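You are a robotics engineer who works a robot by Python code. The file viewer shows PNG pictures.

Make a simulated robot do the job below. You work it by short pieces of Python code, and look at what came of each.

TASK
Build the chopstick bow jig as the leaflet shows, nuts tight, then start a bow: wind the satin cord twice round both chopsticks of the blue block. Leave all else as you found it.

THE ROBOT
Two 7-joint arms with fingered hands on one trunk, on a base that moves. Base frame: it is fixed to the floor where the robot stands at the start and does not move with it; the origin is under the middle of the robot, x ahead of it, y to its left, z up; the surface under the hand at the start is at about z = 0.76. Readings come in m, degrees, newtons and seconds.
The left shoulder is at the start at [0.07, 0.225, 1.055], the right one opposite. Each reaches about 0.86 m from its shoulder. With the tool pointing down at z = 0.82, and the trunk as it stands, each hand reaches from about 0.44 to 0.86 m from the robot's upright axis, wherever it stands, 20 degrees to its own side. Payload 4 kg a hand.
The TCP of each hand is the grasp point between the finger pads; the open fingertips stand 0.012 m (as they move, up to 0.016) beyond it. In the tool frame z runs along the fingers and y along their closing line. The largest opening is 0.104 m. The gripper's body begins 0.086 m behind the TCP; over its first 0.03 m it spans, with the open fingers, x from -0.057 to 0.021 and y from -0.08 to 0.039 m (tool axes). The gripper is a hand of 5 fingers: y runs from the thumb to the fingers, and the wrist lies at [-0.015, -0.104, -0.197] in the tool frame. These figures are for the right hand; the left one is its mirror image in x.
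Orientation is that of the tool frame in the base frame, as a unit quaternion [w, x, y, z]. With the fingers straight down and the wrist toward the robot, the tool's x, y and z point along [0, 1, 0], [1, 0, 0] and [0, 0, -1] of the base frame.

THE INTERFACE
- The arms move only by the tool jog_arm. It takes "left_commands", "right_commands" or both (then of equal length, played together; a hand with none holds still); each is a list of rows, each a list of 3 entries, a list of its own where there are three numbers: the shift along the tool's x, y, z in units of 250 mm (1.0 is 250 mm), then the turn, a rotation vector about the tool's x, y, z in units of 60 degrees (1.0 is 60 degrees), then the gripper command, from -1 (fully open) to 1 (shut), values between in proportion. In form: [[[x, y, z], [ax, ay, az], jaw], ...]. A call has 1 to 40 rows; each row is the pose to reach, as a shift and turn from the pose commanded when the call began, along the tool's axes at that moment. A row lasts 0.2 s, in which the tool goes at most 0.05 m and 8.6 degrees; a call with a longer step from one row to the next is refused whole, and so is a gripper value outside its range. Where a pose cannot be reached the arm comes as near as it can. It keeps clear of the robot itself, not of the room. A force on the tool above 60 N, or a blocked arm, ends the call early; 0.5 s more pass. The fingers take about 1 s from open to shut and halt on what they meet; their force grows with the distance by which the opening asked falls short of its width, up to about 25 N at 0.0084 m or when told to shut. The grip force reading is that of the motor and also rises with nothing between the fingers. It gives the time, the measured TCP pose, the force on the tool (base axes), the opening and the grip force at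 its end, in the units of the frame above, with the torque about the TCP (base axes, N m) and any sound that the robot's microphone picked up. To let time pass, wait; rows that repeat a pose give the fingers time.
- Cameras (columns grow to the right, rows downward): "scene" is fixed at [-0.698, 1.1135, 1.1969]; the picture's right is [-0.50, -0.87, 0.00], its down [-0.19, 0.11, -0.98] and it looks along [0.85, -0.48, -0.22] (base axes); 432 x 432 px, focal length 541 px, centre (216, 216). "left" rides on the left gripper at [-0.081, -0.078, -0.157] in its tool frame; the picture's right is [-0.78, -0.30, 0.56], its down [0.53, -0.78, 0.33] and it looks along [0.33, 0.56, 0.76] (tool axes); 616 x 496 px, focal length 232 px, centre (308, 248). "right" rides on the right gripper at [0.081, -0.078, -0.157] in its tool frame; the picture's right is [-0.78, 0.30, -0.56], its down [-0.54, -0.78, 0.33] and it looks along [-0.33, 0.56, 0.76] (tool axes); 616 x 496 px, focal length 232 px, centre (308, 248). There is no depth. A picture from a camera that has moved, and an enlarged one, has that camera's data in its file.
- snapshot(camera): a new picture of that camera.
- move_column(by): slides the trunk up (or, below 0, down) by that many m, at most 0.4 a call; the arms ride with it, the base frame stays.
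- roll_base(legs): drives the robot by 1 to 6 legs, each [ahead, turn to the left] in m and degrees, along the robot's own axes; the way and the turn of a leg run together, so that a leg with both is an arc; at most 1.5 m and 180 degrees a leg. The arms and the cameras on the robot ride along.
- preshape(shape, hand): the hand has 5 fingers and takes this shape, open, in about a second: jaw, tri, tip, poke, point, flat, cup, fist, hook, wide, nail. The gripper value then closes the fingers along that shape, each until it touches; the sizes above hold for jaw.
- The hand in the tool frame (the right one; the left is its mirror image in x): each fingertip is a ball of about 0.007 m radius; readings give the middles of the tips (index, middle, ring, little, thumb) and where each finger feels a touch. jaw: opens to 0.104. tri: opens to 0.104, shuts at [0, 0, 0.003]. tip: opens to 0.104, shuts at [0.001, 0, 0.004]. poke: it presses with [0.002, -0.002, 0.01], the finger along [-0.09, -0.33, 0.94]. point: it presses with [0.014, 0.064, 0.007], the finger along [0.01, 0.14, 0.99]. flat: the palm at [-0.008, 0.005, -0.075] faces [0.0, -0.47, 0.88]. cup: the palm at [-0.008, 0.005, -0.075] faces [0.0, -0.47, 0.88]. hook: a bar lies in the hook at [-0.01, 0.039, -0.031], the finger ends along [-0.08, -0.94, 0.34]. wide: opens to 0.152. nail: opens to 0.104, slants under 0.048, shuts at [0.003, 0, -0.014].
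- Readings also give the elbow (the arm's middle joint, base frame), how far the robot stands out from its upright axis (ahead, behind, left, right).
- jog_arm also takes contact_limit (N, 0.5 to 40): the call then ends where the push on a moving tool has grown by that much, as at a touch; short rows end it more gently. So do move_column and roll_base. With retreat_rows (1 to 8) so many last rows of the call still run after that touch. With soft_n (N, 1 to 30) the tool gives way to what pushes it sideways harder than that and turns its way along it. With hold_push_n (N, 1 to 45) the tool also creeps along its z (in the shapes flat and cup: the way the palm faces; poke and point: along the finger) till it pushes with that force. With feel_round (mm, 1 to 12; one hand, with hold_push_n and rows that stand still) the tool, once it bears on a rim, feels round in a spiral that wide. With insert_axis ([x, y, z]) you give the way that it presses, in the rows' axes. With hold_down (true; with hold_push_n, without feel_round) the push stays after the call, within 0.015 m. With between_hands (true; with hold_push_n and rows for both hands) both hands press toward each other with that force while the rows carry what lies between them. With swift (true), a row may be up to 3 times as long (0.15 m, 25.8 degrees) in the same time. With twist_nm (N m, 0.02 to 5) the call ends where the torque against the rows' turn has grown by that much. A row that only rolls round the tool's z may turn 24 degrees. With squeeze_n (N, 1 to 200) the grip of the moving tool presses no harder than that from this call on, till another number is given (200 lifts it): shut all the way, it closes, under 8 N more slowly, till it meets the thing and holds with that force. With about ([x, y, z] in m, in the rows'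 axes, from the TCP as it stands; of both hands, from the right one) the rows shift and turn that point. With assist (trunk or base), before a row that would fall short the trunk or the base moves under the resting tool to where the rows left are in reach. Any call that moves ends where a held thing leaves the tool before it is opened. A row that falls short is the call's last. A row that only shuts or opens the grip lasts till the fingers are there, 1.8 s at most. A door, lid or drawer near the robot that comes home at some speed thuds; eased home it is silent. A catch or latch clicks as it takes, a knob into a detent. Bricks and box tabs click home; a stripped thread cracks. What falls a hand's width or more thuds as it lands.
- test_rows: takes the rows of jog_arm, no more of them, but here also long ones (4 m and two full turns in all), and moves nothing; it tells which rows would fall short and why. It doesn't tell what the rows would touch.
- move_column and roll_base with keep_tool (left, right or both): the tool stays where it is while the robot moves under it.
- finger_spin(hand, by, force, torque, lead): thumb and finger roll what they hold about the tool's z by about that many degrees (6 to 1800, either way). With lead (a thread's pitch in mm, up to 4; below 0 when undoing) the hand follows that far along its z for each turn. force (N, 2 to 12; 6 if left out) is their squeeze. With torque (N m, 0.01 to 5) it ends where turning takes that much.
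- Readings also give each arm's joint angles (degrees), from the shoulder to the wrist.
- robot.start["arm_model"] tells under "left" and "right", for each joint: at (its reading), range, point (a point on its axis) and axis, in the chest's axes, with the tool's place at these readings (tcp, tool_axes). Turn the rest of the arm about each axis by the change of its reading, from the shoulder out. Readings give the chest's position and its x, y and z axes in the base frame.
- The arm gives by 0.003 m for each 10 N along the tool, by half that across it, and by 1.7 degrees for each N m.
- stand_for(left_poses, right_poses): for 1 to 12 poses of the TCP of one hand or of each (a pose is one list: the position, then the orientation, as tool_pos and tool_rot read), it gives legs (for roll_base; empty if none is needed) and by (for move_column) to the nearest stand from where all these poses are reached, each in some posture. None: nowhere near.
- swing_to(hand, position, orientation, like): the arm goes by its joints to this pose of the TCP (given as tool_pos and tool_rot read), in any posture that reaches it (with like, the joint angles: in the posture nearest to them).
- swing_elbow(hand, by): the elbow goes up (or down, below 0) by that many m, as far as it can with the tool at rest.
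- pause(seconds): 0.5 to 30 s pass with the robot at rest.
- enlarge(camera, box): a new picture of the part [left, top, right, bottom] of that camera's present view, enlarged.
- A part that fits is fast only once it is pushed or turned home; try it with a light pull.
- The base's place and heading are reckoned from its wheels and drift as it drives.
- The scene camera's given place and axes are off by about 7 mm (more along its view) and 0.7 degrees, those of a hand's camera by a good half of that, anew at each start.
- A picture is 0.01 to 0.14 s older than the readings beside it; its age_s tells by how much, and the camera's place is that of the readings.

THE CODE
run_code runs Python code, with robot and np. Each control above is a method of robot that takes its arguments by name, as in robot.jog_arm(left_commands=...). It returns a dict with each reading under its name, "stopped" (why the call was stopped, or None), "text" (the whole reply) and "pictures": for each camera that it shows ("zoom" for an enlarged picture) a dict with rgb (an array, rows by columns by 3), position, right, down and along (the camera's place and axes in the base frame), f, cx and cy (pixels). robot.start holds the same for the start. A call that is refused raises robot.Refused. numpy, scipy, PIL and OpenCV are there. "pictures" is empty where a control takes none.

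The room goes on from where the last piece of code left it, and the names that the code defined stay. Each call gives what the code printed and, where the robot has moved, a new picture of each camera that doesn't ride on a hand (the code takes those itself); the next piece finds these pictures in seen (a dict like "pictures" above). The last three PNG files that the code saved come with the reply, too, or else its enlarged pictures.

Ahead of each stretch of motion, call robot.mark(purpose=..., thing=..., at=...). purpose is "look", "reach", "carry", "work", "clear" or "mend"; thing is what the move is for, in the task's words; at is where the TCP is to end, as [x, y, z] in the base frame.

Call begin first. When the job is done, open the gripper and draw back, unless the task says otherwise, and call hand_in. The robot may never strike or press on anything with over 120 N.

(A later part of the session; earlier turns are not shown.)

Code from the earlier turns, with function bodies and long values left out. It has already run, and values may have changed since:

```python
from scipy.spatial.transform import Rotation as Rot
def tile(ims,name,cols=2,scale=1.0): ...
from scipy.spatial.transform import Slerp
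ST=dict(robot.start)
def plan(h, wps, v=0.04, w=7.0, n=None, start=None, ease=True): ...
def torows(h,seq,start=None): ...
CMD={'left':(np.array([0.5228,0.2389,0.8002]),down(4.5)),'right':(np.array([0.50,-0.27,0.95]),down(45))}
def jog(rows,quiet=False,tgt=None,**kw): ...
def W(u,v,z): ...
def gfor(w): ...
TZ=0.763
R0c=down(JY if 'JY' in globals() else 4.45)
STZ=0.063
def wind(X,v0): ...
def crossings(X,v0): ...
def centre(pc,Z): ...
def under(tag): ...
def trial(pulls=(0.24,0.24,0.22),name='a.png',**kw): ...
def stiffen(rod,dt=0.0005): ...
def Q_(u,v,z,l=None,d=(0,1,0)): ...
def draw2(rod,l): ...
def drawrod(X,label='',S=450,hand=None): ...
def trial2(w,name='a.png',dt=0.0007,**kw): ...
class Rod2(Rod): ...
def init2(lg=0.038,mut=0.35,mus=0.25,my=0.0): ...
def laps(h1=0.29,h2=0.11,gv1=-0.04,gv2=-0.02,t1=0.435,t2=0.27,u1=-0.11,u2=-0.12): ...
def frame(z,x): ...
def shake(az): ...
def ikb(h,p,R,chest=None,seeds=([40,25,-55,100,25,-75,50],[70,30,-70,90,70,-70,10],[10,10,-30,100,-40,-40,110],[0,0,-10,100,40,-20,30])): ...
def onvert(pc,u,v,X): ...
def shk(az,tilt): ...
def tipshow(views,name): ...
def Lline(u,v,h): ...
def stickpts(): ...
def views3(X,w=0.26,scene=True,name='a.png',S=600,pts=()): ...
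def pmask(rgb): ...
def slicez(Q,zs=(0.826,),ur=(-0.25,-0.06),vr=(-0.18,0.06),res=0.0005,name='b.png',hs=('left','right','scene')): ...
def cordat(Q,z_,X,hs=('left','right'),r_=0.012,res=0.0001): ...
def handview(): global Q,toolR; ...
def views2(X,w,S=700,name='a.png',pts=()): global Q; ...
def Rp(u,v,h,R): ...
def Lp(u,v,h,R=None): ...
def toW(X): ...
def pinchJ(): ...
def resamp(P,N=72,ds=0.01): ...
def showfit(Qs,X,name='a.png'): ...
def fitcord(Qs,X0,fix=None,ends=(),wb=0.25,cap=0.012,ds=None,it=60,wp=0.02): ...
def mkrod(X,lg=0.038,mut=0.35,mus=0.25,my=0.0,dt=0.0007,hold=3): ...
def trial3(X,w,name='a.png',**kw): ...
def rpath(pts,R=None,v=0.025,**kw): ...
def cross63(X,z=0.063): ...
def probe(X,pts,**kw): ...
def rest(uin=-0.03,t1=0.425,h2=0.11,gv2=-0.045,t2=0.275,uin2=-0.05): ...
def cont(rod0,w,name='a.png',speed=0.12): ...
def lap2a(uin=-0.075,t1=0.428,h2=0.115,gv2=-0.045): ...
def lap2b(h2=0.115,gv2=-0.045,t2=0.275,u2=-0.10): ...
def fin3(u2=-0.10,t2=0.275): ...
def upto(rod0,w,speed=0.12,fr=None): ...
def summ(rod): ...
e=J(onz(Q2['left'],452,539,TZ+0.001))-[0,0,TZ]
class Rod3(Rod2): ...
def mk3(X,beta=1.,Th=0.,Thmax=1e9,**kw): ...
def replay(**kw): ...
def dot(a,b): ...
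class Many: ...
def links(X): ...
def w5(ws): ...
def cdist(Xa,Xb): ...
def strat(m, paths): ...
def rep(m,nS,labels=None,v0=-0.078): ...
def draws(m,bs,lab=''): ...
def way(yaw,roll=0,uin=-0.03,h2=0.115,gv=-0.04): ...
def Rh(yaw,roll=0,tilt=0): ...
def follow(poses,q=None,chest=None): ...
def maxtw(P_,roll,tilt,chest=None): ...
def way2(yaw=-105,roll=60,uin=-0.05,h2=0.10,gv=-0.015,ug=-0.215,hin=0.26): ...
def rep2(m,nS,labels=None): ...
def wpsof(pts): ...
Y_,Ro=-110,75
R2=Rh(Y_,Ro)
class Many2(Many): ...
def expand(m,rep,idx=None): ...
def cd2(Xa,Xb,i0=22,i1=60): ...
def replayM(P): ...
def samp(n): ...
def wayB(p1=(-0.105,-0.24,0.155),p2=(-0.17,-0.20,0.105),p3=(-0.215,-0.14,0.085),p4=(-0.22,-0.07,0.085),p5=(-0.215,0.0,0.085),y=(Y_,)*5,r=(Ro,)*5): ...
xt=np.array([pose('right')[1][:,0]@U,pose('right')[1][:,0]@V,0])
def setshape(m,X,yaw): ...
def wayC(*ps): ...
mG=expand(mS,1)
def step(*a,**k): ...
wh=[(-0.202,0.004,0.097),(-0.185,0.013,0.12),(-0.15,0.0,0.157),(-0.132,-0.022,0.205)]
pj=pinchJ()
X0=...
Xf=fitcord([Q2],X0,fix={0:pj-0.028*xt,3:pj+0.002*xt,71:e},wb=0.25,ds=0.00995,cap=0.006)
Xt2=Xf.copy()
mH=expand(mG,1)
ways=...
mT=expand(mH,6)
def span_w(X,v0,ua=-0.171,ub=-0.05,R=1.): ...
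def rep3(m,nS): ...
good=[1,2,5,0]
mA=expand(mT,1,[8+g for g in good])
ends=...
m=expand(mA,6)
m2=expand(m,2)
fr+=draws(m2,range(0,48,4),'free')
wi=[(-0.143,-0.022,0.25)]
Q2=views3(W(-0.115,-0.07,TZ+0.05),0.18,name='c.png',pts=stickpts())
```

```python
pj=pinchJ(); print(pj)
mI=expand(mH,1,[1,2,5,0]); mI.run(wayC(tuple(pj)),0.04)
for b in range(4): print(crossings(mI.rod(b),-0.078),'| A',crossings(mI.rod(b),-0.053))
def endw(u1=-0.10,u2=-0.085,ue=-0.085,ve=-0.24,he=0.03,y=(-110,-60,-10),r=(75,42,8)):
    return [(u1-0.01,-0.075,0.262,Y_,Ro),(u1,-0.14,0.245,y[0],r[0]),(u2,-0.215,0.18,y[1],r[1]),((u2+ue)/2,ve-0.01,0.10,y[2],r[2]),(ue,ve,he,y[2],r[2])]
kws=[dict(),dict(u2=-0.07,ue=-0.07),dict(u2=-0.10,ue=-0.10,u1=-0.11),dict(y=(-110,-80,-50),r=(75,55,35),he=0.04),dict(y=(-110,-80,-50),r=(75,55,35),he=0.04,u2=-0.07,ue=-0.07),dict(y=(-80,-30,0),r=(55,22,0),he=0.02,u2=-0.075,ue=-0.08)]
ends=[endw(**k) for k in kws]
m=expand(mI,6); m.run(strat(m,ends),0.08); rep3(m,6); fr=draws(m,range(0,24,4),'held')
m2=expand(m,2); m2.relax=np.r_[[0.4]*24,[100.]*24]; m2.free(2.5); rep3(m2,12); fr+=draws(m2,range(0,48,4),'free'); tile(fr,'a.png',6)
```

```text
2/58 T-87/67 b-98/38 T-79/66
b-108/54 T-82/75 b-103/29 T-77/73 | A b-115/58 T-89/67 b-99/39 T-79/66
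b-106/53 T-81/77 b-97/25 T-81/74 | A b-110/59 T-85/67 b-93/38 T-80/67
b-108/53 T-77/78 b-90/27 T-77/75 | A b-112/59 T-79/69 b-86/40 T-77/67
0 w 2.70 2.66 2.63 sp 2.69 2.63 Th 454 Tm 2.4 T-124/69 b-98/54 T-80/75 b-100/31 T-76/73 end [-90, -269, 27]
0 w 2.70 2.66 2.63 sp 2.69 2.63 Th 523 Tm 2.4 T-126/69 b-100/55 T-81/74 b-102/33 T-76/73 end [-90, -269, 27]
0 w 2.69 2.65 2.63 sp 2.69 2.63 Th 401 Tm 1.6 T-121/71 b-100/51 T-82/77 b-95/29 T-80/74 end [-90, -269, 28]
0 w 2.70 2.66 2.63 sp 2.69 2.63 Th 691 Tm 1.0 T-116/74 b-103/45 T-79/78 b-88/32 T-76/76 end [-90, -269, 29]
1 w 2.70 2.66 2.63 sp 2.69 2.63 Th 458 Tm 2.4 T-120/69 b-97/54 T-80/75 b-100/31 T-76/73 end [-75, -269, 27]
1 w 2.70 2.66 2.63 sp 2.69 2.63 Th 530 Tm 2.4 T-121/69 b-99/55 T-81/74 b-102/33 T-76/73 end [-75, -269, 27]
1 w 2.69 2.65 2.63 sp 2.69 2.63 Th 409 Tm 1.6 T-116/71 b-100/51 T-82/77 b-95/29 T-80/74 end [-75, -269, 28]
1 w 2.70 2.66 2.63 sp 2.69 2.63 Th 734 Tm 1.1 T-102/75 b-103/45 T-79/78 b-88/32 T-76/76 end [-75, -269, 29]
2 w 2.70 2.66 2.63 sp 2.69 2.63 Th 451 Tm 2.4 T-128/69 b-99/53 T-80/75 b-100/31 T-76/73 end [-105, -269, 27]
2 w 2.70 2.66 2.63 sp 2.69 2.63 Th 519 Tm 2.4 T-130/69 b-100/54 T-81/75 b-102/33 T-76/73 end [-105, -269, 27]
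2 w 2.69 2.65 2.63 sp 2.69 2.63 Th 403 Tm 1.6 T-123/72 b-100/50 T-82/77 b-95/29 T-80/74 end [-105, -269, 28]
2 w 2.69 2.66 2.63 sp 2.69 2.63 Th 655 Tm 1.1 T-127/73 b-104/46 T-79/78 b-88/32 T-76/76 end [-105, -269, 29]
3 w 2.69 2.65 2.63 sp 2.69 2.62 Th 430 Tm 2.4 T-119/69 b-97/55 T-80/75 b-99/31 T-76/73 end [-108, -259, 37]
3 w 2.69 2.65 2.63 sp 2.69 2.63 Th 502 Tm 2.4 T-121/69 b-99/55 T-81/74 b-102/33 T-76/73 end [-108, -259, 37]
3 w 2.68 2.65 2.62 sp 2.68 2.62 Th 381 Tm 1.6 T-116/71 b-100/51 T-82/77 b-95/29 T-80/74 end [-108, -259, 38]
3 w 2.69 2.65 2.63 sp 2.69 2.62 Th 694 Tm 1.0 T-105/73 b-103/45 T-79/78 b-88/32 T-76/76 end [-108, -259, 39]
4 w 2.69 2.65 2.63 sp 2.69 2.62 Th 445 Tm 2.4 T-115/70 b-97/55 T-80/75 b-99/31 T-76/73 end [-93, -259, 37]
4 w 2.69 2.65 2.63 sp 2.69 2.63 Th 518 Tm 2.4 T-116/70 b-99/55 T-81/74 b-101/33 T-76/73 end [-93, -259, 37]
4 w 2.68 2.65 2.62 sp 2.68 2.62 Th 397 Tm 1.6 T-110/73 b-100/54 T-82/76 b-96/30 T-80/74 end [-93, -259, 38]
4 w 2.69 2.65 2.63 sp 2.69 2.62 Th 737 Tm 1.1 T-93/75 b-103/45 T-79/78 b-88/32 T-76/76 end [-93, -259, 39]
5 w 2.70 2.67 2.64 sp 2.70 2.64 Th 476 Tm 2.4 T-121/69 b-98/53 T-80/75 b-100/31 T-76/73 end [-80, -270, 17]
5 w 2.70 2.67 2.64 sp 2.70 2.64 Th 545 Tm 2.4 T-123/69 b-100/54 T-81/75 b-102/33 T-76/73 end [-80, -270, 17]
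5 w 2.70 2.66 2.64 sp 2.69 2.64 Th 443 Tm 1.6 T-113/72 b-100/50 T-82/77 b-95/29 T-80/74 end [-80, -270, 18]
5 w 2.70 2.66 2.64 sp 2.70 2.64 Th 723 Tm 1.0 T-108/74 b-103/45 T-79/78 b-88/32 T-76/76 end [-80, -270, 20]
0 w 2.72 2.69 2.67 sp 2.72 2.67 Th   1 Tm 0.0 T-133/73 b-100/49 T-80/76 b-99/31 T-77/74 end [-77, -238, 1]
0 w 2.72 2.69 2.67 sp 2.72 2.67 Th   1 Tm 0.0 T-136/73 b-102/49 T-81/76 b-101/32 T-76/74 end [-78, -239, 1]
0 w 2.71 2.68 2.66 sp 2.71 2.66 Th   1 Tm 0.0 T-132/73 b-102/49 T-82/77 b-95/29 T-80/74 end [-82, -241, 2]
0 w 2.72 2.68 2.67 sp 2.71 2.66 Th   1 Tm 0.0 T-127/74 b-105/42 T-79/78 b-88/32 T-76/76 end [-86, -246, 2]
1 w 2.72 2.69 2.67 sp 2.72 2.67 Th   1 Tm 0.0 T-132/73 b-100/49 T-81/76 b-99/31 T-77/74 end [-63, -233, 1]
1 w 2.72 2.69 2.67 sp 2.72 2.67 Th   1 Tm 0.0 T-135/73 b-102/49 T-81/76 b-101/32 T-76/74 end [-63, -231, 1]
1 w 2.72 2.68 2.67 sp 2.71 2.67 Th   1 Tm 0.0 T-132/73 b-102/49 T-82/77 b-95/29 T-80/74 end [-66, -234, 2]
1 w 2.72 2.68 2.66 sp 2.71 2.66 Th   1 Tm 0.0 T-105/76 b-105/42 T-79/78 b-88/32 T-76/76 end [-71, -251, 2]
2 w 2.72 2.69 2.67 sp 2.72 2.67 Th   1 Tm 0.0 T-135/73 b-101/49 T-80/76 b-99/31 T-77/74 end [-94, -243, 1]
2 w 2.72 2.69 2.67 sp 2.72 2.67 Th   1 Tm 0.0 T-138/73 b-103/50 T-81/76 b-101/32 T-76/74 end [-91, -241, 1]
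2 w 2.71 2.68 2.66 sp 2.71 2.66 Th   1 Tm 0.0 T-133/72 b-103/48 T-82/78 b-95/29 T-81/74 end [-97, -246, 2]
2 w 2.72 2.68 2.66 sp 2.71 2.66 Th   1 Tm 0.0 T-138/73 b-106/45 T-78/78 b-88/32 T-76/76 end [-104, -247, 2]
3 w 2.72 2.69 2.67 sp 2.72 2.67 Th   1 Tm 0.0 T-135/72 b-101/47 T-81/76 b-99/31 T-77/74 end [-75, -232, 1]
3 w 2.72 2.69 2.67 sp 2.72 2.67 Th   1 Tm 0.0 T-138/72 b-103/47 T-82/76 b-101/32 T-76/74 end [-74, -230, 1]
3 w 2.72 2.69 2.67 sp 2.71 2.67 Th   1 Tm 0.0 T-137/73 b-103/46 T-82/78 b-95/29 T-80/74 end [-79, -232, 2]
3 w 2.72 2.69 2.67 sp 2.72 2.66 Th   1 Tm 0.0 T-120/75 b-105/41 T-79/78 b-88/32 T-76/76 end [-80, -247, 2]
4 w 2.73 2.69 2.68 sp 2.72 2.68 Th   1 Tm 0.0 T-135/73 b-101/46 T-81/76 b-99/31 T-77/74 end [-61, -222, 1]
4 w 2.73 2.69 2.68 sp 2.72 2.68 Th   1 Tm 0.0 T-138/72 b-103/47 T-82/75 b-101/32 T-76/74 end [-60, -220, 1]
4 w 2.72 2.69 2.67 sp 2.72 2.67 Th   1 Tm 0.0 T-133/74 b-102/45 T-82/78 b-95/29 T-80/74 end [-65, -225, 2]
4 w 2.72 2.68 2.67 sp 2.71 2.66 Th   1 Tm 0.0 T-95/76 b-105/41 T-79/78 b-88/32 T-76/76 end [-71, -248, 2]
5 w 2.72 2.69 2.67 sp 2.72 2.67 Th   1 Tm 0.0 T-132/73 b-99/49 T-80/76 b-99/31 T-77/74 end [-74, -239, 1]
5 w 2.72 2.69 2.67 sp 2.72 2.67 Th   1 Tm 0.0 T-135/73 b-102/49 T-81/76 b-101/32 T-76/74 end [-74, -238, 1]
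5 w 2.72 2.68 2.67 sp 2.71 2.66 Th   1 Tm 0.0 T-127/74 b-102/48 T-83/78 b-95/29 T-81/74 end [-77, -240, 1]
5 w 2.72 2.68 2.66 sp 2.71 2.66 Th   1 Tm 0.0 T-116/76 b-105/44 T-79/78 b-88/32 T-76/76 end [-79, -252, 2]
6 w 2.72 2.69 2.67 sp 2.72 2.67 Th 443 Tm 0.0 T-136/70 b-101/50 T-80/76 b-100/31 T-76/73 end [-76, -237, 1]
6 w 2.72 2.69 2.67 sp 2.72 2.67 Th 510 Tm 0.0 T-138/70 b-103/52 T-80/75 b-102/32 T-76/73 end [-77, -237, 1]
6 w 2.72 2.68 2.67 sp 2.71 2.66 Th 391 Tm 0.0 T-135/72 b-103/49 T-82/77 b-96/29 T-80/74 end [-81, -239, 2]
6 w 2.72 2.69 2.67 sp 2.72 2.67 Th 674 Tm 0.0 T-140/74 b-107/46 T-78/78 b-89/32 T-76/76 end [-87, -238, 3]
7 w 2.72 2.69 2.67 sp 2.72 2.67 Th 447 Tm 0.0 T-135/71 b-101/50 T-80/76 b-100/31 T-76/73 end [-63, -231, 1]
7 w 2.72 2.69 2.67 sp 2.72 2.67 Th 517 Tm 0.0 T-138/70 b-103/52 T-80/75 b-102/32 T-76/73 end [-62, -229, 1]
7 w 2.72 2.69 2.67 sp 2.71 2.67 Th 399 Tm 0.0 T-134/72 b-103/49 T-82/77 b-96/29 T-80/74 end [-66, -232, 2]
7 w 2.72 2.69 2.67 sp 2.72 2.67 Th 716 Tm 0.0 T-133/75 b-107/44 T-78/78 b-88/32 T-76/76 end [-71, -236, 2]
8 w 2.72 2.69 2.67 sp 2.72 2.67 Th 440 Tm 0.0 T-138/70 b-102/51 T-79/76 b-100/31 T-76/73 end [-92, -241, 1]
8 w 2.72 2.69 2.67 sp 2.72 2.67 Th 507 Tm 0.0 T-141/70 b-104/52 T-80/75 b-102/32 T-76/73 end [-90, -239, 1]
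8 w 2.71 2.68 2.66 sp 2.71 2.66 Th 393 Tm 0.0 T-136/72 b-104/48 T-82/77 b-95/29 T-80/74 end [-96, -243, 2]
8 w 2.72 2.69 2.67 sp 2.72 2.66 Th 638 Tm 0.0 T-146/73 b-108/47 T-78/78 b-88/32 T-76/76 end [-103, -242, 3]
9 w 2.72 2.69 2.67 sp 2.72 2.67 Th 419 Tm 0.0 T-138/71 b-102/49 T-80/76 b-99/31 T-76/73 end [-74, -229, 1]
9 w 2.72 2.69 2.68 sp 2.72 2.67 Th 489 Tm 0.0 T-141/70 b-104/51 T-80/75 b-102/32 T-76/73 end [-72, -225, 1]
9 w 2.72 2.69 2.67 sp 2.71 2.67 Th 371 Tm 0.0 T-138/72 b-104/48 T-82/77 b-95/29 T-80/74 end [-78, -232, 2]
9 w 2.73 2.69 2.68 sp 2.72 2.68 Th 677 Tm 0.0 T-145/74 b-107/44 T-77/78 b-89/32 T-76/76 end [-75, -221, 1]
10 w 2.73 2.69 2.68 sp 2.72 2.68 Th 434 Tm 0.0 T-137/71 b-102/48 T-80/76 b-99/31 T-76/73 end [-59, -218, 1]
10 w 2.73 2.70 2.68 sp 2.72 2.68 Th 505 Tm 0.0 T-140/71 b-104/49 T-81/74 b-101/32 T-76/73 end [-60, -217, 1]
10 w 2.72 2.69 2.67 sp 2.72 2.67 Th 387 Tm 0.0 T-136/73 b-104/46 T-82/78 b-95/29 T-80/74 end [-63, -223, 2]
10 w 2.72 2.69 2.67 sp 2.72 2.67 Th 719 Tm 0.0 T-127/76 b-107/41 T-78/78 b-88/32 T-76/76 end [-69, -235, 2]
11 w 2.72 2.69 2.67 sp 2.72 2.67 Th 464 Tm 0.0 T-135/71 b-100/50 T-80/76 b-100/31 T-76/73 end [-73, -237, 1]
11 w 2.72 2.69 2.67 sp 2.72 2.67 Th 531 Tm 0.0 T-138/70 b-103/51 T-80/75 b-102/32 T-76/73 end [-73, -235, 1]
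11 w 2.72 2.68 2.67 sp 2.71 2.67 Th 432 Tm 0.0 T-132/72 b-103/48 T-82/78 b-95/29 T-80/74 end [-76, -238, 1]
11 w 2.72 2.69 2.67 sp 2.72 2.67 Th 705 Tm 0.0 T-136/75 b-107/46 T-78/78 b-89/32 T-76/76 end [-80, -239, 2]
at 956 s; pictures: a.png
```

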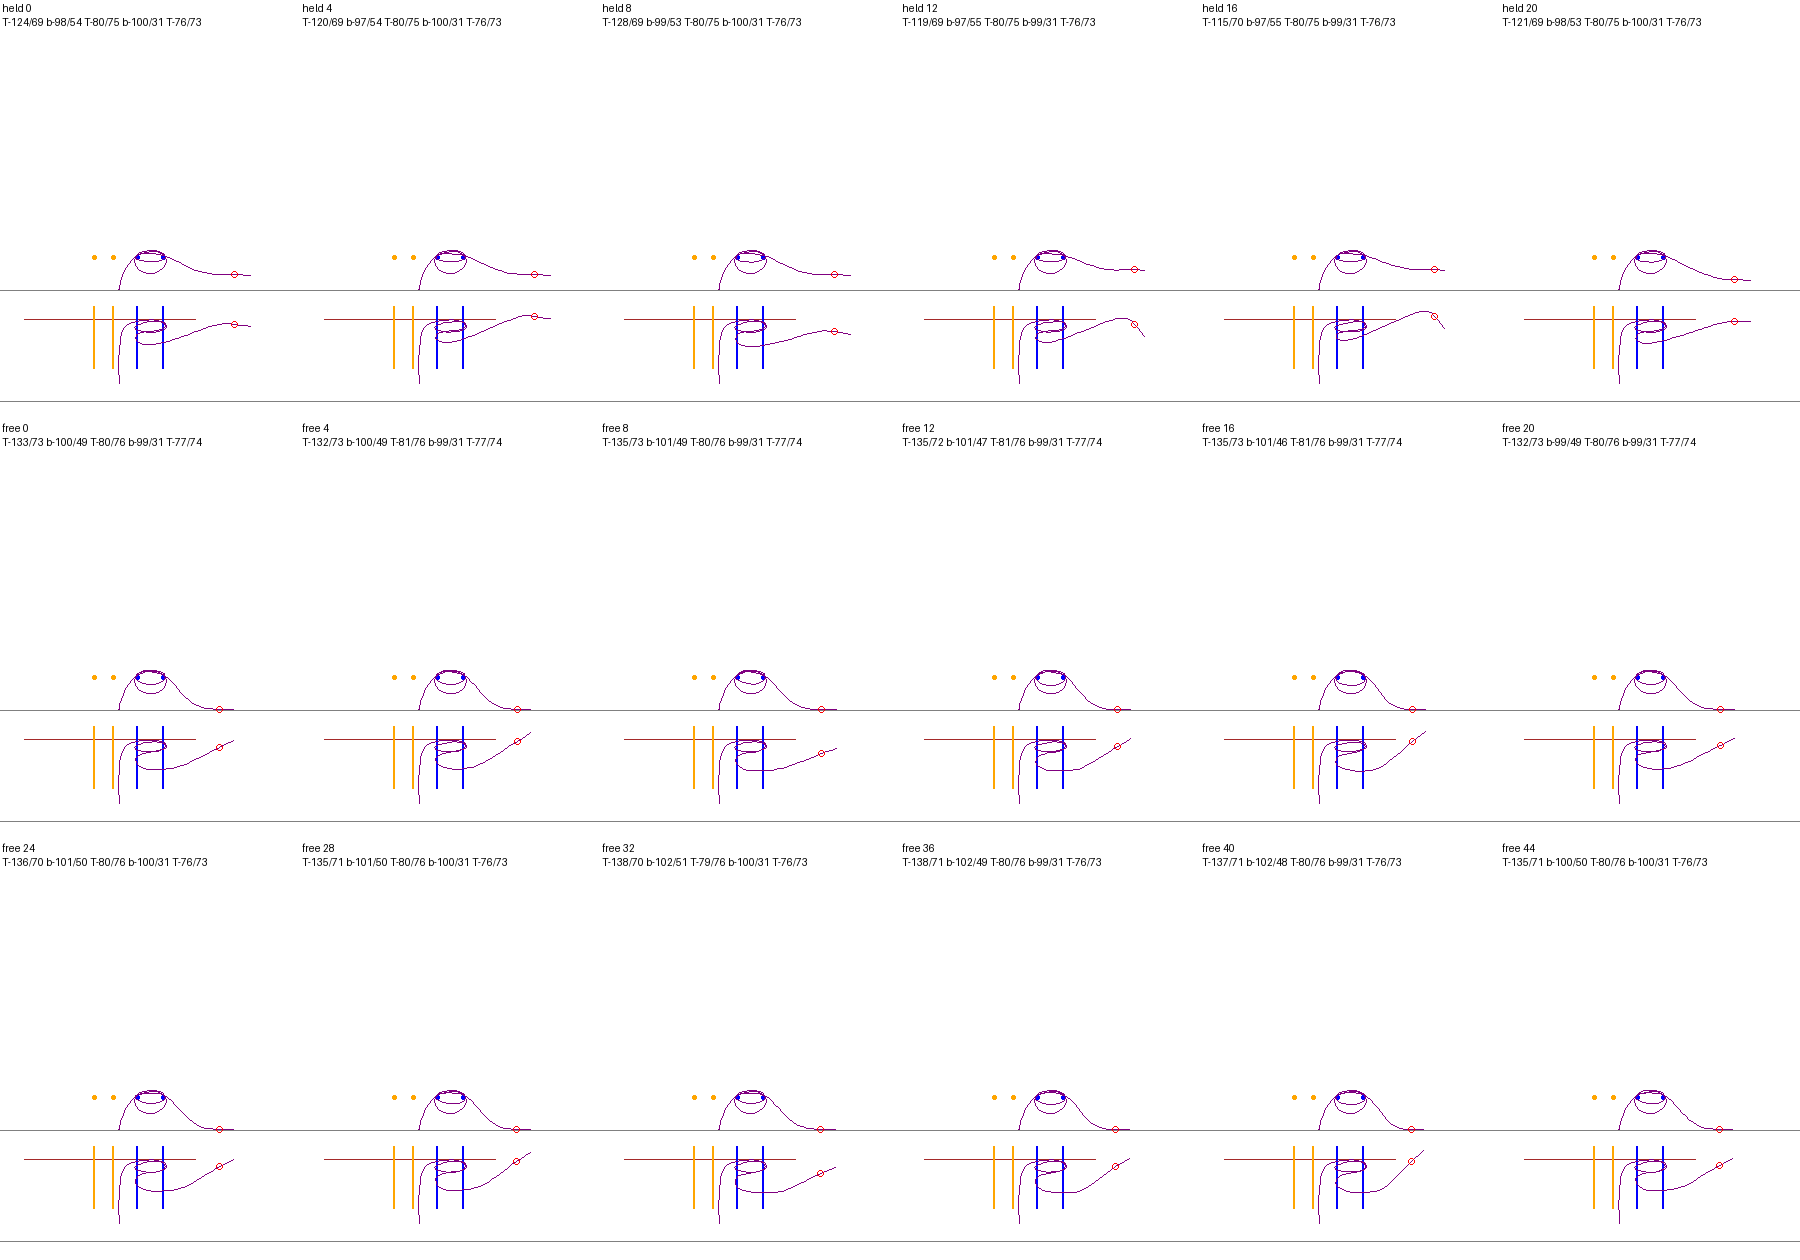

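```python
def endw2(u1=-0.08,u2=-0.055,ue=-0.085,ve=-0.22,he=0.02,y=(-95,-50,-5),r=(65,35,4)):
    return [(-0.115,-0.07,0.257,Y_,Ro),(u1,-0.135,0.232,y[0],r[0]),(u2,-0.19,0.165,y[1],r[1]),((u2+ue)/2,ve-0.003,0.09,y[2],r[2]),(ue,ve,he,y[2],r[2])]
kws=[dict(),dict(ve=-0.21),dict(u1=-0.06,u2=-0.035,ue=-0.075,ve=-0.215),dict(u1=-0.06,u2=-0.035,ue=-0.085,ve=-0.205),dict(u1=-0.06,u2=-0.035,ue=-0.06,ve=-0.21),dict(y=(-80,-20,20),r=(55,15,0),ue=-0.08)]
ends=[endw2(**k) for k in kws]
m=expand(mI,6); m.run(strat(m,ends),0.08); rep3(m,6); fr=draws(m,range(0,24,4),'held')
m2=expand(m,2); m2.relax=np.r_[[0.4]*24,[100.]*24]; m2.free(2.5); rep3(m2,12); fr+=draws(m2,range(0,48,4),'free'); tile(fr,'a.png',6)
```

```text
0 w 2.71 2.67 2.65 sp 2.70 2.65 Th 490 Tm 1.7 T-125/70 b-99/48 T-81/76 b-100/27 T-77/73 end [-87, -250, 17]
0 w 2.71 2.67 2.65 sp 2.70 2.65 Th 555 Tm 1.7 T-129/70 b-103/49 T-82/75 b-103/29 T-77/74 end [-87, -250, 17]
0 w 2.70 2.67 2.65 sp 2.70 2.64 Th 513 Tm 1.5 T-102/74 b-104/42 T-82/78 b-96/26 T-81/74 end [-88, -250, 18]
0 w 2.70 2.67 2.65 sp 2.70 2.64 Th 771 Tm 1.0 T-99/75 b-109/40 T-79/78 b-89/28 T-77/75 end [-88, -250, 19]
1 w 2.71 2.67 2.65 sp 2.70 2.65 Th 506 Tm 1.7 T-128/72 b-101/43 T-81/76 b-100/27 T-77/73 end [-87, -240, 17]
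1 w 2.71 2.67 2.65 sp 2.70 2.65 Th 546 Tm 1.7 T-137/70 b-106/48 T-82/75 b-103/29 T-77/74 end [-87, -240, 17]
1 w 2.70 2.67 2.65 sp 2.70 2.65 Th 512 Tm 1.5 T-105/74 b-106/37 T-82/78 b-96/25 T-81/74 end [-88, -240, 18]
1 w 2.71 2.67 2.65 sp 2.70 2.65 Th 770 Tm 1.0 T-102/74 b-111/35 T-80/78 b-89/28 T-77/75 end [-88, -240, 19]
2 w 2.71 2.67 2.65 sp 2.70 2.65 Th 508 Tm 2.2 T-122/72 b-100/45 T-82/74 b-100/27 T-77/73 end [-77, -245, 17]
2 w 2.71 2.67 2.65 sp 2.70 2.65 Th 530 Tm 2.2 T-132/70 b-105/52 T-82/73 b-102/29 T-76/74 end [-77, -245, 17]
2 w 2.70 2.67 2.65 sp 2.70 2.65 Th 536 Tm 1.5 T-97/72 b-106/36 T-83/78 b-95/28 T-80/74 end [-78, -245, 18]
2 w 2.70 2.67 2.65 sp 2.70 2.65 Th 780 Tm 1.0 T-97/74 b-110/39 T-79/78 b-89/28 T-77/75 end [-78, -245, 19]
3 w 2.71 2.67 2.65 sp 2.71 2.65 Th 550 Tm 2.2 T-119/73 b-100/36 T-83/75 b-99/26 T-77/73 end [-87, -235, 17]
3 w 2.71 2.67 2.65 sp 2.71 2.65 Th 559 Tm 2.2 T-136/72 b-106/45 T-83/74 b-102/28 T-77/74 end [-87, -235, 17]
3 w 2.70 2.67 2.65 sp 2.70 2.65 Th 535 Tm 1.5 T-99/72 b-107/31 T-83/78 b-95/28 T-80/74 end [-88, -235, 18]
3 w 2.71 2.67 2.65 sp 2.70 2.65 Th 780 Tm 1.0 T-99/74 b-113/33 T-80/78 b-89/28 T-77/75 end [-88, -235, 19]
4 w 2.71 2.67 2.65 sp 2.70 2.65 Th 565 Tm 2.2 T-110/72 b-100/41 T-82/74 b-99/27 T-77/73 end [-62, -240, 17]
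4 w 2.71 2.67 2.65 sp 2.70 2.65 Th 536 Tm 2.2 T-130/70 b-104/51 T-82/73 b-102/29 T-76/74 end [-62, -240, 17]
4 w 2.70 2.67 2.65 sp 2.70 2.65 Th 548 Tm 1.5 T-95/73 b-107/37 T-82/78 b-96/28 T-80/74 end [-63, -240, 18]
4 w 2.71 2.67 2.65 sp 2.70 2.65 Th 803 Tm 1.0 T-89/77 b-110/40 T-79/77 b-89/28 T-77/75 end [-63, -240, 19]
5 w 2.71 2.67 2.65 sp 2.70 2.65 Th 525 Tm 1.7 T-119/70 b-99/44 T-82/76 b-100/27 T-77/73 end [-70, -248, 17]
5 w 2.71 2.67 2.65 sp 2.70 2.65 Th 554 Tm 1.7 T-129/69 b-102/49 T-82/75 b-103/29 T-77/74 end [-70, -248, 17]
5 w 2.70 2.67 2.65 sp 2.70 2.64 Th 496 Tm 1.5 T-106/73 b-103/42 T-82/78 b-95/26 T-81/74 end [-70, -248, 18]
5 w 2.70 2.67 2.65 sp 2.70 2.65 Th 753 Tm 1.0 T-106/74 b-108/40 T-80/78 b-89/28 T-77/75 end [-70, -248, 19]
0 w 2.72 2.69 2.67 sp 2.72 2.67 Th   1 Tm 0.0 T-130/73 b-100/44 T-82/77 b-99/26 T-78/74 end [-79, -228, 1]
0 w 2.72 2.69 2.67 sp 2.72 2.67 Th   1 Tm 0.0 T-133/73 b-102/47 T-83/76 b-101/28 T-78/74 end [-79, -228, 1]
0 w 2.72 2.69 2.67 sp 2.71 2.67 Th   1 Tm 0.0 T-107/75 b-106/39 T-82/78 b-95/26 T-81/74 end [-84, -232, 1]
0 w 2.72 2.69 2.67 sp 2.72 2.67 Th   1 Tm 0.0 T-99/74 b-111/36 T-80/78 b-89/28 T-77/75 end [-87, -233, 1]
1 w 2.72 2.69 2.68 sp 2.72 2.67 Th   1 Tm 0.0 T-130/74 b-101/42 T-82/77 b-99/26 T-78/74 end [-79, -223, 1]
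1 w 2.73 2.69 2.68 sp 2.72 2.67 Th   1 Tm 0.0 T-138/72 b-106/46 T-83/76 b-102/28 T-78/74 end [-77, -224, 1]
1 w 2.72 2.69 2.67 sp 2.72 2.67 Th   1 Tm 0.0 T-106/75 b-108/37 T-82/78 b-95/25 T-81/74 end [-85, -226, 1]
1 w 2.72 2.69 2.67 sp 2.72 2.67 Th   1 Tm 0.0 T-102/75 b-112/34 T-80/78 b-89/28 T-77/75 end [-87, -228, 1]
2 w 2.72 2.69 2.67 sp 2.72 2.67 Th   1 Tm 0.0 T-125/74 b-100/42 T-83/75 b-98/26 T-77/74 end [-69, -226, 1]
2 w 2.73 2.69 2.68 sp 2.72 2.67 Th   1 Tm 0.0 T-137/73 b-105/48 T-83/74 b-101/28 T-77/74 end [-68, -225, 1]
2 w 2.72 2.69 2.67 sp 2.72 2.67 Th   1 Tm 0.0 T-99/75 b-107/34 T-83/78 b-94/28 T-81/74 end [-76, -226, 1]
2 w 2.72 2.69 2.67 sp 2.72 2.67 Th   2 Tm 0.0 T-97/74 b-111/36 T-79/78 b-89/28 T-77/75 end [-78, -230, 1]
3 w 2.73 2.69 2.68 sp 2.72 2.68 Th   1 Tm 0.0 T-120/75 b-99/35 T-84/76 b-98/26 T-77/74 end [-79, -220, 1]
3 w 2.73 2.69 2.68 sp 2.72 2.68 Th   1 Tm 0.0 T-137/73 b-106/43 T-84/75 b-101/28 T-77/74 end [-76, -221, 1]
3 w 2.72 2.69 2.68 sp 2.72 2.68 Th   1 Tm 0.0 T-101/74 b-109/30 T-83/78 b-94/28 T-81/74 end [-86, -219, 1]
3 w 2.73 2.69 2.68 sp 2.72 2.68 Th   2 Tm 0.0 T-98/74 b-114/31 T-80/78 b-89/27 T-77/75 end [-88, -222, 1]
4 w 2.73 2.70 2.68 sp 2.73 2.68 Th   1 Tm 0.0 T-121/76 b-97/39 T-84/75 b-98/26 T-77/74 end [-59, -213, 1]
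4 w 2.73 2.70 2.68 sp 2.72 2.68 Th   1 Tm 0.0 T-136/73 b-105/48 T-83/74 b-101/28 T-77/74 end [-53, -216, 1]
4 w 2.72 2.69 2.67 sp 2.72 2.67 Th   1 Tm 0.0 T-98/75 b-108/35 T-83/78 b-94/28 T-81/74 end [-58, -223, 1]
4 w 2.72 2.69 2.67 sp 2.72 2.67 Th   2 Tm 0.0 T-89/76 b-110/36 T-79/77 b-89/27 T-77/75 end [-59, -231, 1]
5 w 2.73 2.69 2.68 sp 2.72 2.68 Th   1 Tm 0.0 T-126/75 b-99/42 T-83/77 b-99/26 T-78/74 end [-74, -222, 1]
5 w 2.73 2.69 2.68 sp 2.72 2.67 Th   1 Tm 0.0 T-135/72 b-104/45 T-83/76 b-101/28 T-78/74 end [-74, -224, 1]
5 w 2.72 2.69 2.67 sp 2.72 2.67 Th   1 Tm 0.0 T-114/75 b-105/40 T-82/79 b-95/25 T-81/74 end [-74, -228, 1]
5 w 2.72 2.69 2.67 sp 2.72 2.67 Th   1 Tm 0.0 T-108/75 b-111/36 T-80/78 b-88/28 T-78/75 end [-76, -229, 1]
6 w 2.72 2.69 2.67 sp 2.72 2.67 Th 478 Tm 0.0 T-132/71 b-101/46 T-81/76 b-100/27 T-77/73 end [-79, -226, 1]
6 w 2.73 2.69 2.68 sp 2.72 2.67 Th 542 Tm 0.0 T-137/70 b-105/48 T-82/75 b-103/29 T-77/74 end [-78, -226, 1]
6 w 2.72 2.69 2.67 sp 2.72 2.67 Th 501 Tm 0.0 T-119/74 b-106/38 T-82/78 b-95/26 T-81/74 end [-83, -226, 1]
6 w 2.72 2.69 2.67 sp 2.72 2.67 Th 752 Tm 0.0 T-124/75 b-113/36 T-80/78 b-89/28 T-77/75 end [-87, -226, 1]
7 w 2.73 2.69 2.68 sp 2.72 2.68 Th 494 Tm 0.0 T-132/73 b-102/43 T-81/76 b-100/27 T-77/73 end [-78, -221, 1]
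7 w 2.73 2.69 2.68 sp 2.72 2.68 Th 532 Tm 0.0 T-140/71 b-106/48 T-82/75 b-103/28 T-77/74 end [-77, -222, 1]
7 w 2.72 2.69 2.67 sp 2.72 2.67 Th 499 Tm 0.0 T-114/75 b-106/36 T-83/78 b-95/25 T-81/74 end [-84, -224, 1]
7 w 2.73 2.69 2.68 sp 2.72 2.68 Th 751 Tm 0.0 T-121/75 b-113/33 T-80/78 b-89/28 T-77/75 end [-87, -222, 1]
8 w 2.72 2.69 2.68 sp 2.72 2.68 Th 496 Tm 0.0 T-128/73 b-100/43 T-82/74 b-99/27 T-77/74 end [-68, -223, 1]
8 w 2.73 2.69 2.68 sp 2.72 2.68 Th 517 Tm 0.0 T-139/71 b-106/51 T-82/73 b-102/28 T-77/74 end [-68, -223, 1]
8 w 2.72 2.69 2.67 sp 2.72 2.67 Th 523 Tm 0.0 T-109/75 b-105/34 T-83/78 b-95/28 T-80/74 end [-73, -224, 1]
8 w 2.72 2.69 2.67 sp 2.72 2.67 Th 761 Tm 0.0 T-109/75 b-112/36 T-79/78 b-89/28 T-77/75 end [-76, -228, 1]
9 w 2.73 2.69 2.68 sp 2.72 2.68 Th 536 Tm 0.0 T-122/74 b-99/36 T-83/75 b-99/26 T-77/74 end [-79, -218, 1]
9 w 2.73 2.69 2.68 sp 2.72 2.68 Th 545 Tm 0.0 T-138/72 b-106/45 T-83/74 b-102/28 T-77/74 end [-76, -219, 1]
9 w 2.72 2.69 2.68 sp 2.72 2.68 Th 522 Tm 0.0 T-109/74 b-106/29 T-83/78 b-95/28 T-80/74 end [-84, -217, 1]
9 w 2.73 2.69 2.68 sp 2.72 2.68 Th 761 Tm 0.0 T-110/74 b-114/30 T-80/78 b-89/27 T-77/75 end [-86, -221, 1]
10 w 2.73 2.70 2.69 sp 2.73 2.68 Th 551 Tm 0.0 T-126/74 b-99/40 T-83/75 b-99/27 T-77/74 end [-59, -208, 1]
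10 w 2.73 2.70 2.68 sp 2.72 2.68 Th 522 Tm 0.0 T-137/71 b-106/50 T-82/73 b-102/28 T-77/74 end [-53, -214, 1]
10 w 2.72 2.69 2.68 sp 2.72 2.68 Th 535 Tm 0.0 T-107/75 b-106/34 T-83/78 b-95/28 T-80/74 end [-58, -220, 1]
10 w 2.72 2.69 2.67 sp 2.72 2.67 Th 783 Tm 0.0 T-92/75 b-110/36 T-80/78 b-89/28 T-77/75 end [-58, -231, 1]
11 w 2.73 2.69 2.68 sp 2.72 2.68 Th 512 Tm 0.0 T-129/73 b-100/43 T-82/77 b-100/27 T-77/73 end [-73, -220, 1]
11 w 2.73 2.69 2.68 sp 2.72 2.68 Th 541 Tm 0.0 T-137/71 b-105/48 T-82/75 b-103/28 T-77/74 end [-73, -222, 1]
11 w 2.72 2.69 2.67 sp 2.72 2.67 Th 484 Tm 0.0 T-122/75 b-105/40 T-82/78 b-95/26 T-81/74 end [-75, -223, 1]
11 w 2.73 2.69 2.68 sp 2.72 2.68 Th 734 Tm 0.0 T-130/74 b-113/37 T-79/78 b-89/28 T-77/75 end [-80, -220, 1]
at 956 s; pictures: a.png
```

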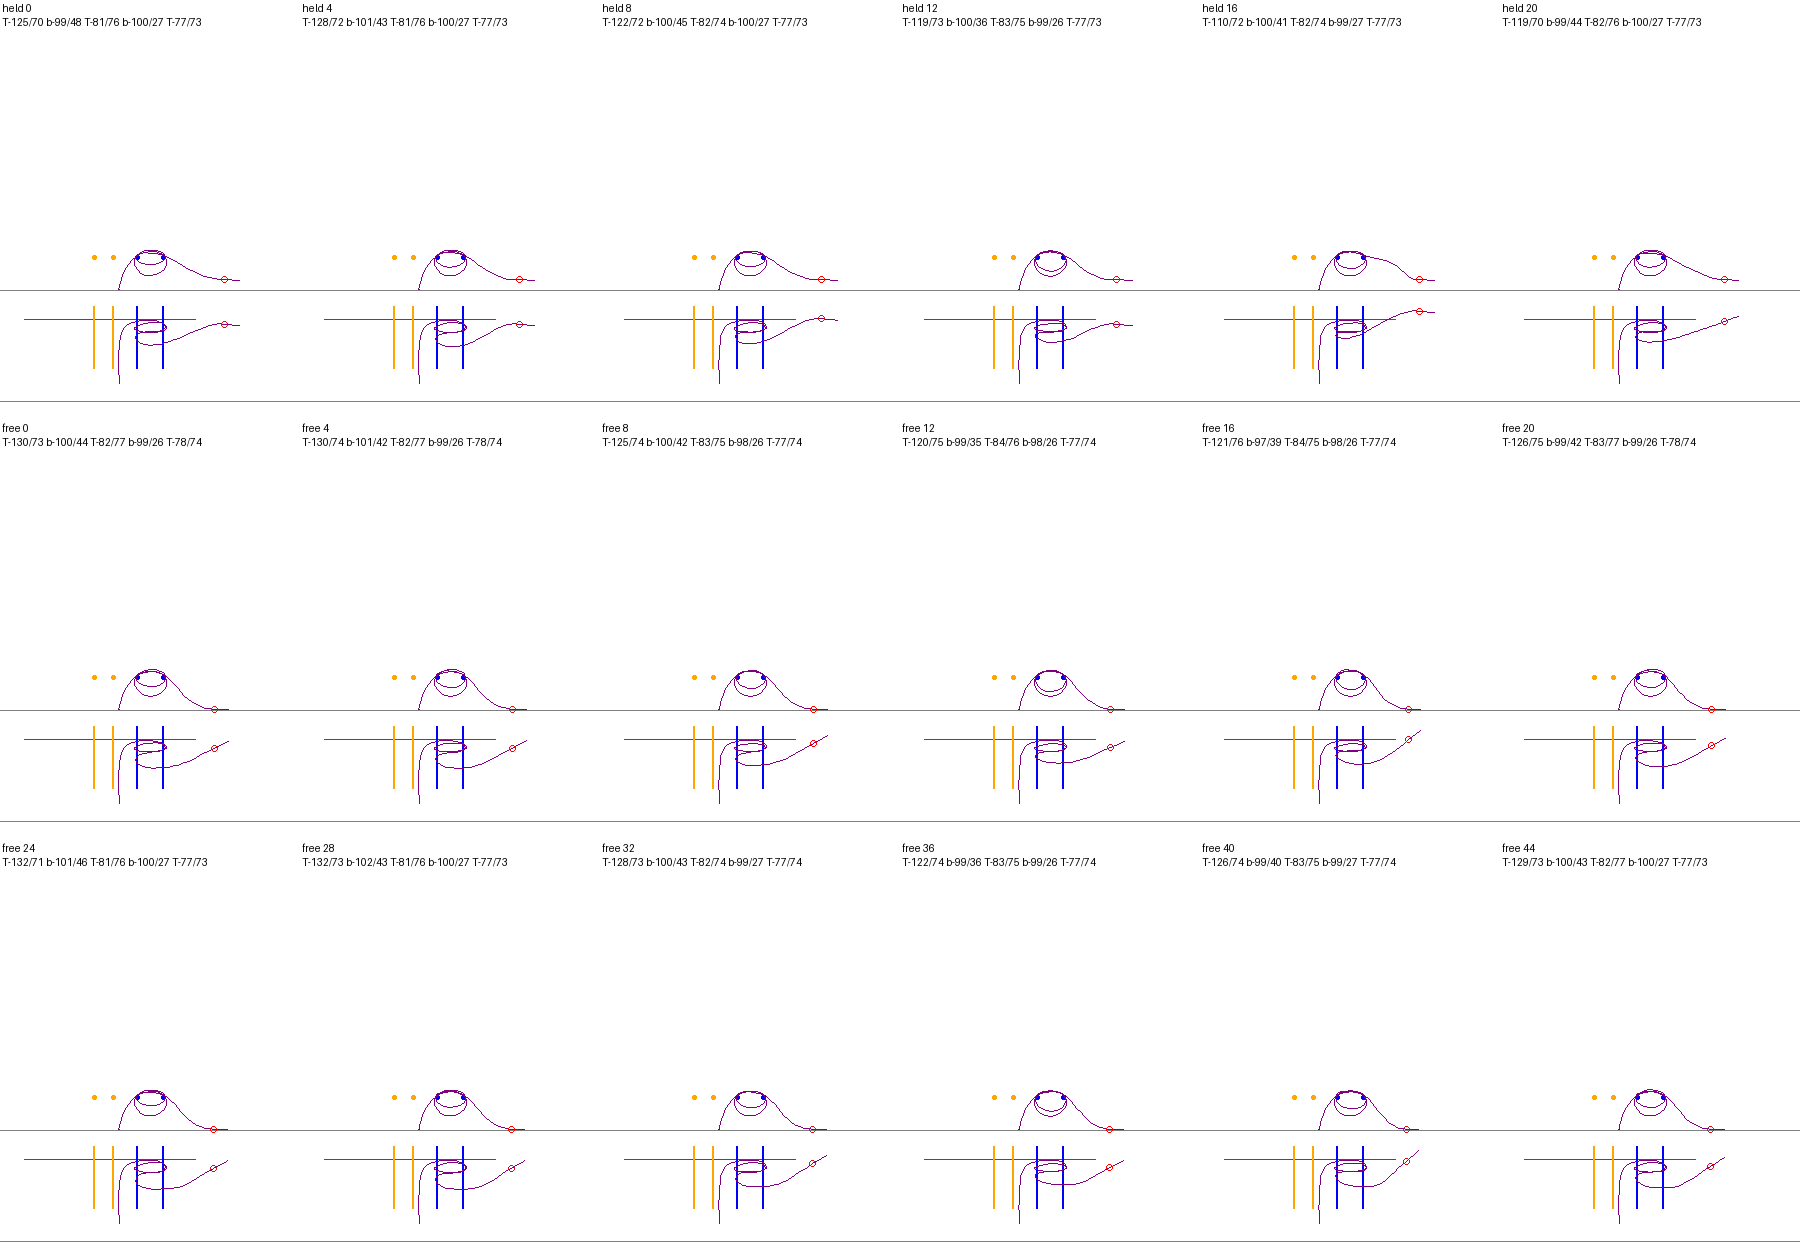

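```python
slb=Slerp([0,1],Rot.from_matrix(np.array([R2,R0c])))
def rpath2(pts,v=0.018,w=7.0,purpose="work"):
    wps=[(Rp(*p[:3],slb(p[3]).as_matrix()),slb(p[3]).as_matrix(),1.0) for p in pts]
    seq=plan('right',wps,v,w,start=CMD['right']); rows=torows('right',seq,CMD['right'])
    r=robot.test_rows(right_commands=rows)
    if 'every row' not in r['text']: print(r['text']); return None
    robot.mark(purpose=purpose,thing="satin cord",at=[float(x) for x in wps[-1][0]])
    return jog({'right':rows})
r=rpath2([(-0.115,-0.07,0.259,0.03),(-0.072,-0.135,0.233,0.15),(-0.048,-0.195,0.165,0.4)]); print(ST['right_joint angles'])
Q2=views3(W(-0.105,-0.10,TZ+0.075),0.26,name='c.png',pts=stickpts())
```

```text
t=959.9 right: pos [ 0.5799 -0.195   0.9201] yaw -43.53 z [-0.138   0.7491 -0.648 ] F [0.6, -1.0, 0.2] T [-0.02, 0.0, 0.0] w 0.0 g 14.3 stop None
    right joints allow a turn about the tool's z of: [40.0, -100.0]
    meas-cmd mm [-1.7 -0.1  1.5] deg [0.07 0.24 0.28]
[67.0, 33.9, -64.5, 60.2, 79.8, -73.1, 81.0]
at 960 s; pictures: scene, c.png
```

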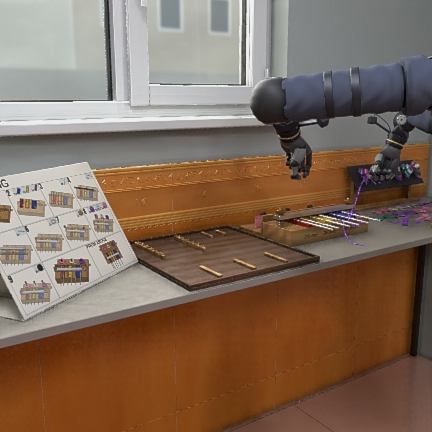

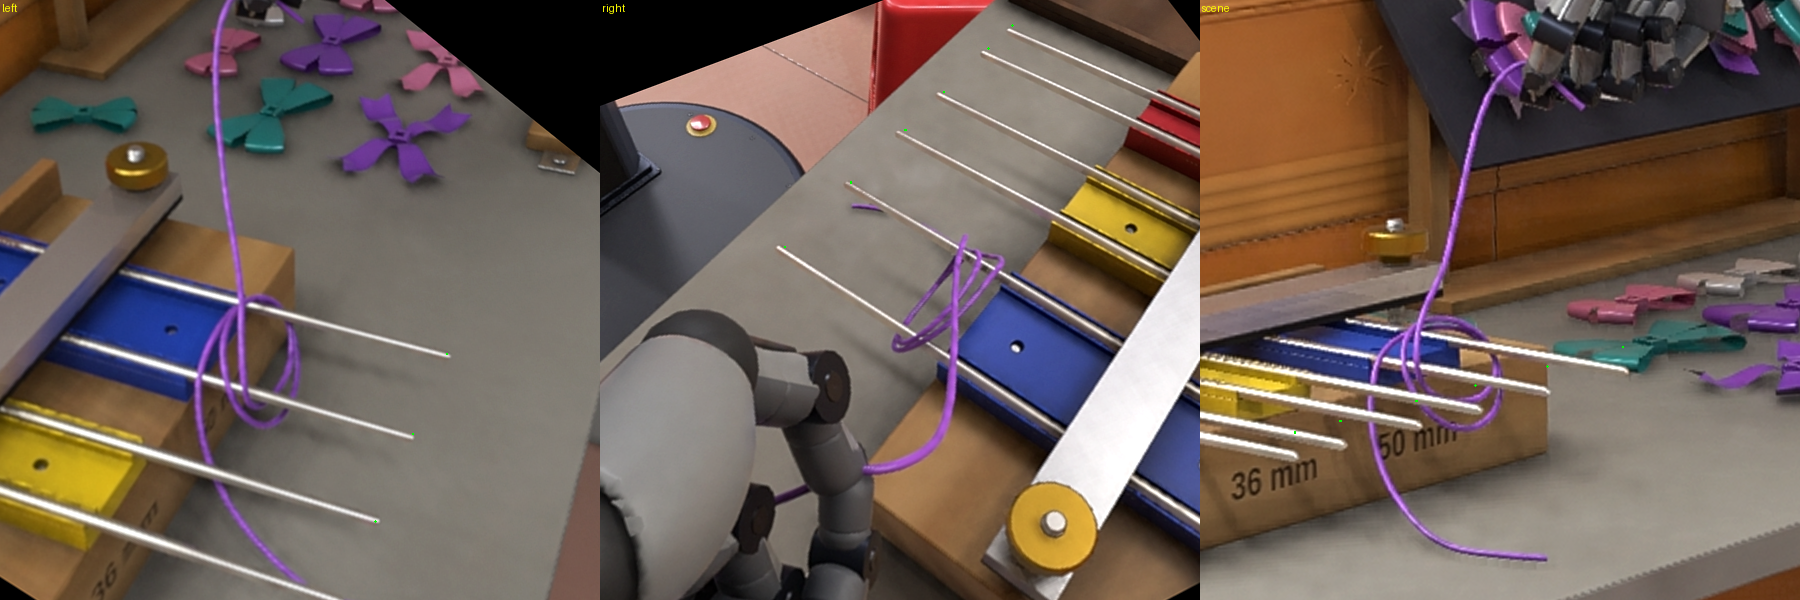

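```python
r=rpath2([(-0.07,-0.222,0.11,0.68),(-0.092,-0.23,0.055,0.92),(-0.10,-0.228,0.02,1.0)],v=0.016,purpose="carry"); print(ST['right_joint angles'])
Q2=views3(W(-0.105,-0.12,TZ+0.045),0.28,name='c.png',pts=stickpts())
```

```text
t=963.2 right: pos [ 0.5353 -0.2435  0.7709] yaw 4.37 z [-0.0015  0.0014 -1.    ] F [-0.4, 0.1, -0.7] T [0.01, -0.04, 0.0] w 0.0 g 14.0 stop None
    right joints allow a turn about the tool's z of: [110.0, -20.0]
    meas-cmd mm [-1.5 -0.3  0.9] deg [ 0.08  0.08 -0.08]
[55.4, 42.4, -81.1, 79.2, 37.9, -43.1, 51.0]
at 963 s; pictures: scene, c.png
```

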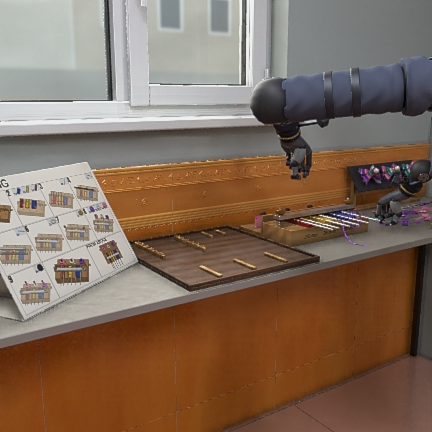

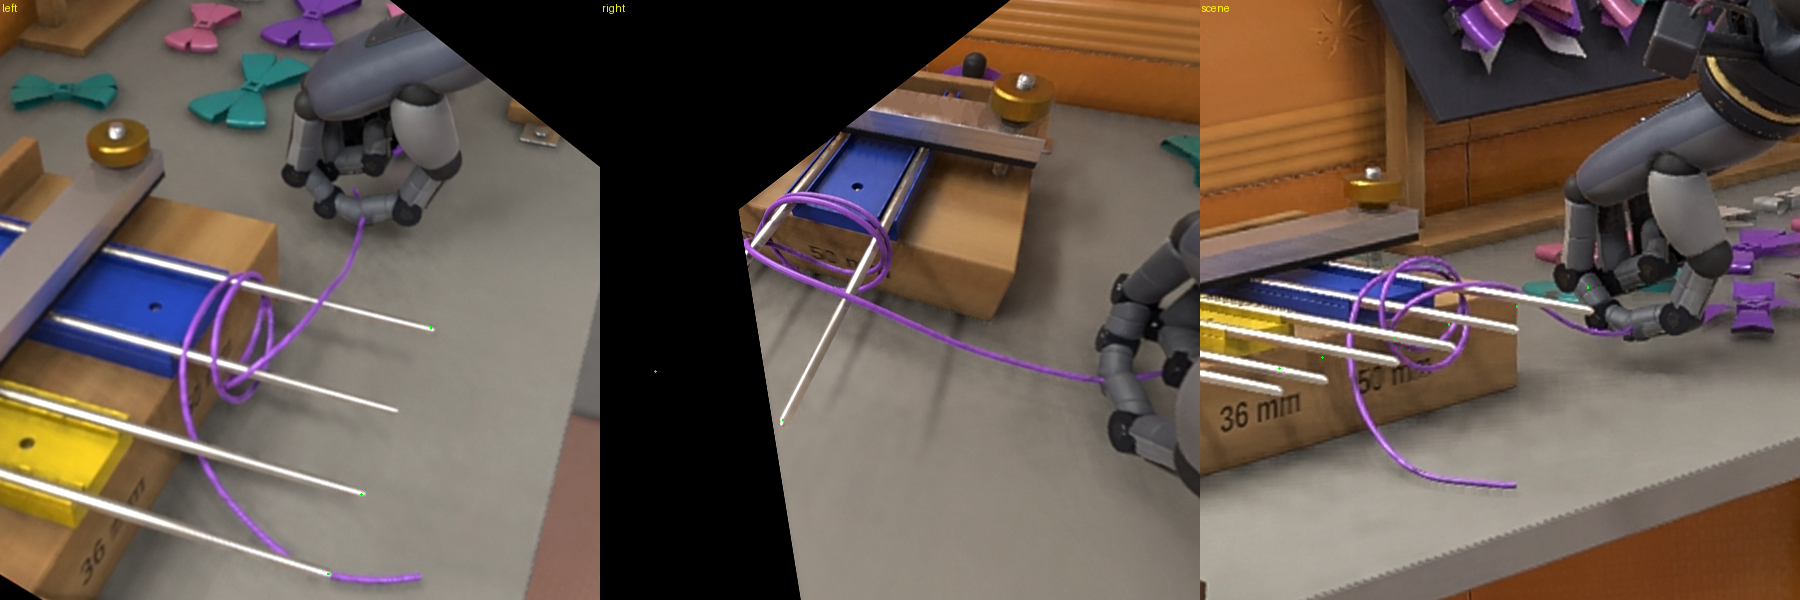

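```python
print(ST['left_width'],ST['left_fingertips'])
p0,R_=CMD['right']; g_=gfor(0.026)
seq=[(p0+[0,0,0.002],R_,g_),(p0+[0,0,0.004],R_,g_),(p0+[0,0,0.012],R_,g_),(p0+[0,0,0.028],R_,g_),(p0+[0,0,0.05],R_,g_),(p0+[0,0,0.072],R_,g_),(p0+[0,0,0.085],R_,g_)]
seq=[(p0,R_,g_)]+seq
robot.mark(purpose="clear",thing="satin cord",at=[float(x) for x in seq[-1][0]])
r=jog({'right':torows('right',seq,CMD['right'])})
Q2=views3(W(-0.115,-0.11,TZ+0.045),0.28,name='c.png',pts=stickpts())
```

```text
0.0322 [[-0.0022, 0.0227, -0.0135], [0.0092, -0.0047, -0.0466], [0.0249, -0.007, -0.0549], [0.0354, -0.0077, -0.062], [-0.0021, -0.0241, -0.0156]]
t=965.9 right: pos [ 0.5376 -0.2421  0.8555] yaw 4.21 z [-0.0015  0.0014 -1.    ] F [-0.3, 0.1, 0.1] T [0.0, -0.01, 0.0] w 0.028 g 0.1 stop None
    right joints allow a turn about the tool's z of: [130.0, -100.0]
    meas-cmd mm [0.8 1.1 0.5] deg [ 0.08  0.08 -0.24]
at 966 s; pictures: scene, c.png
```

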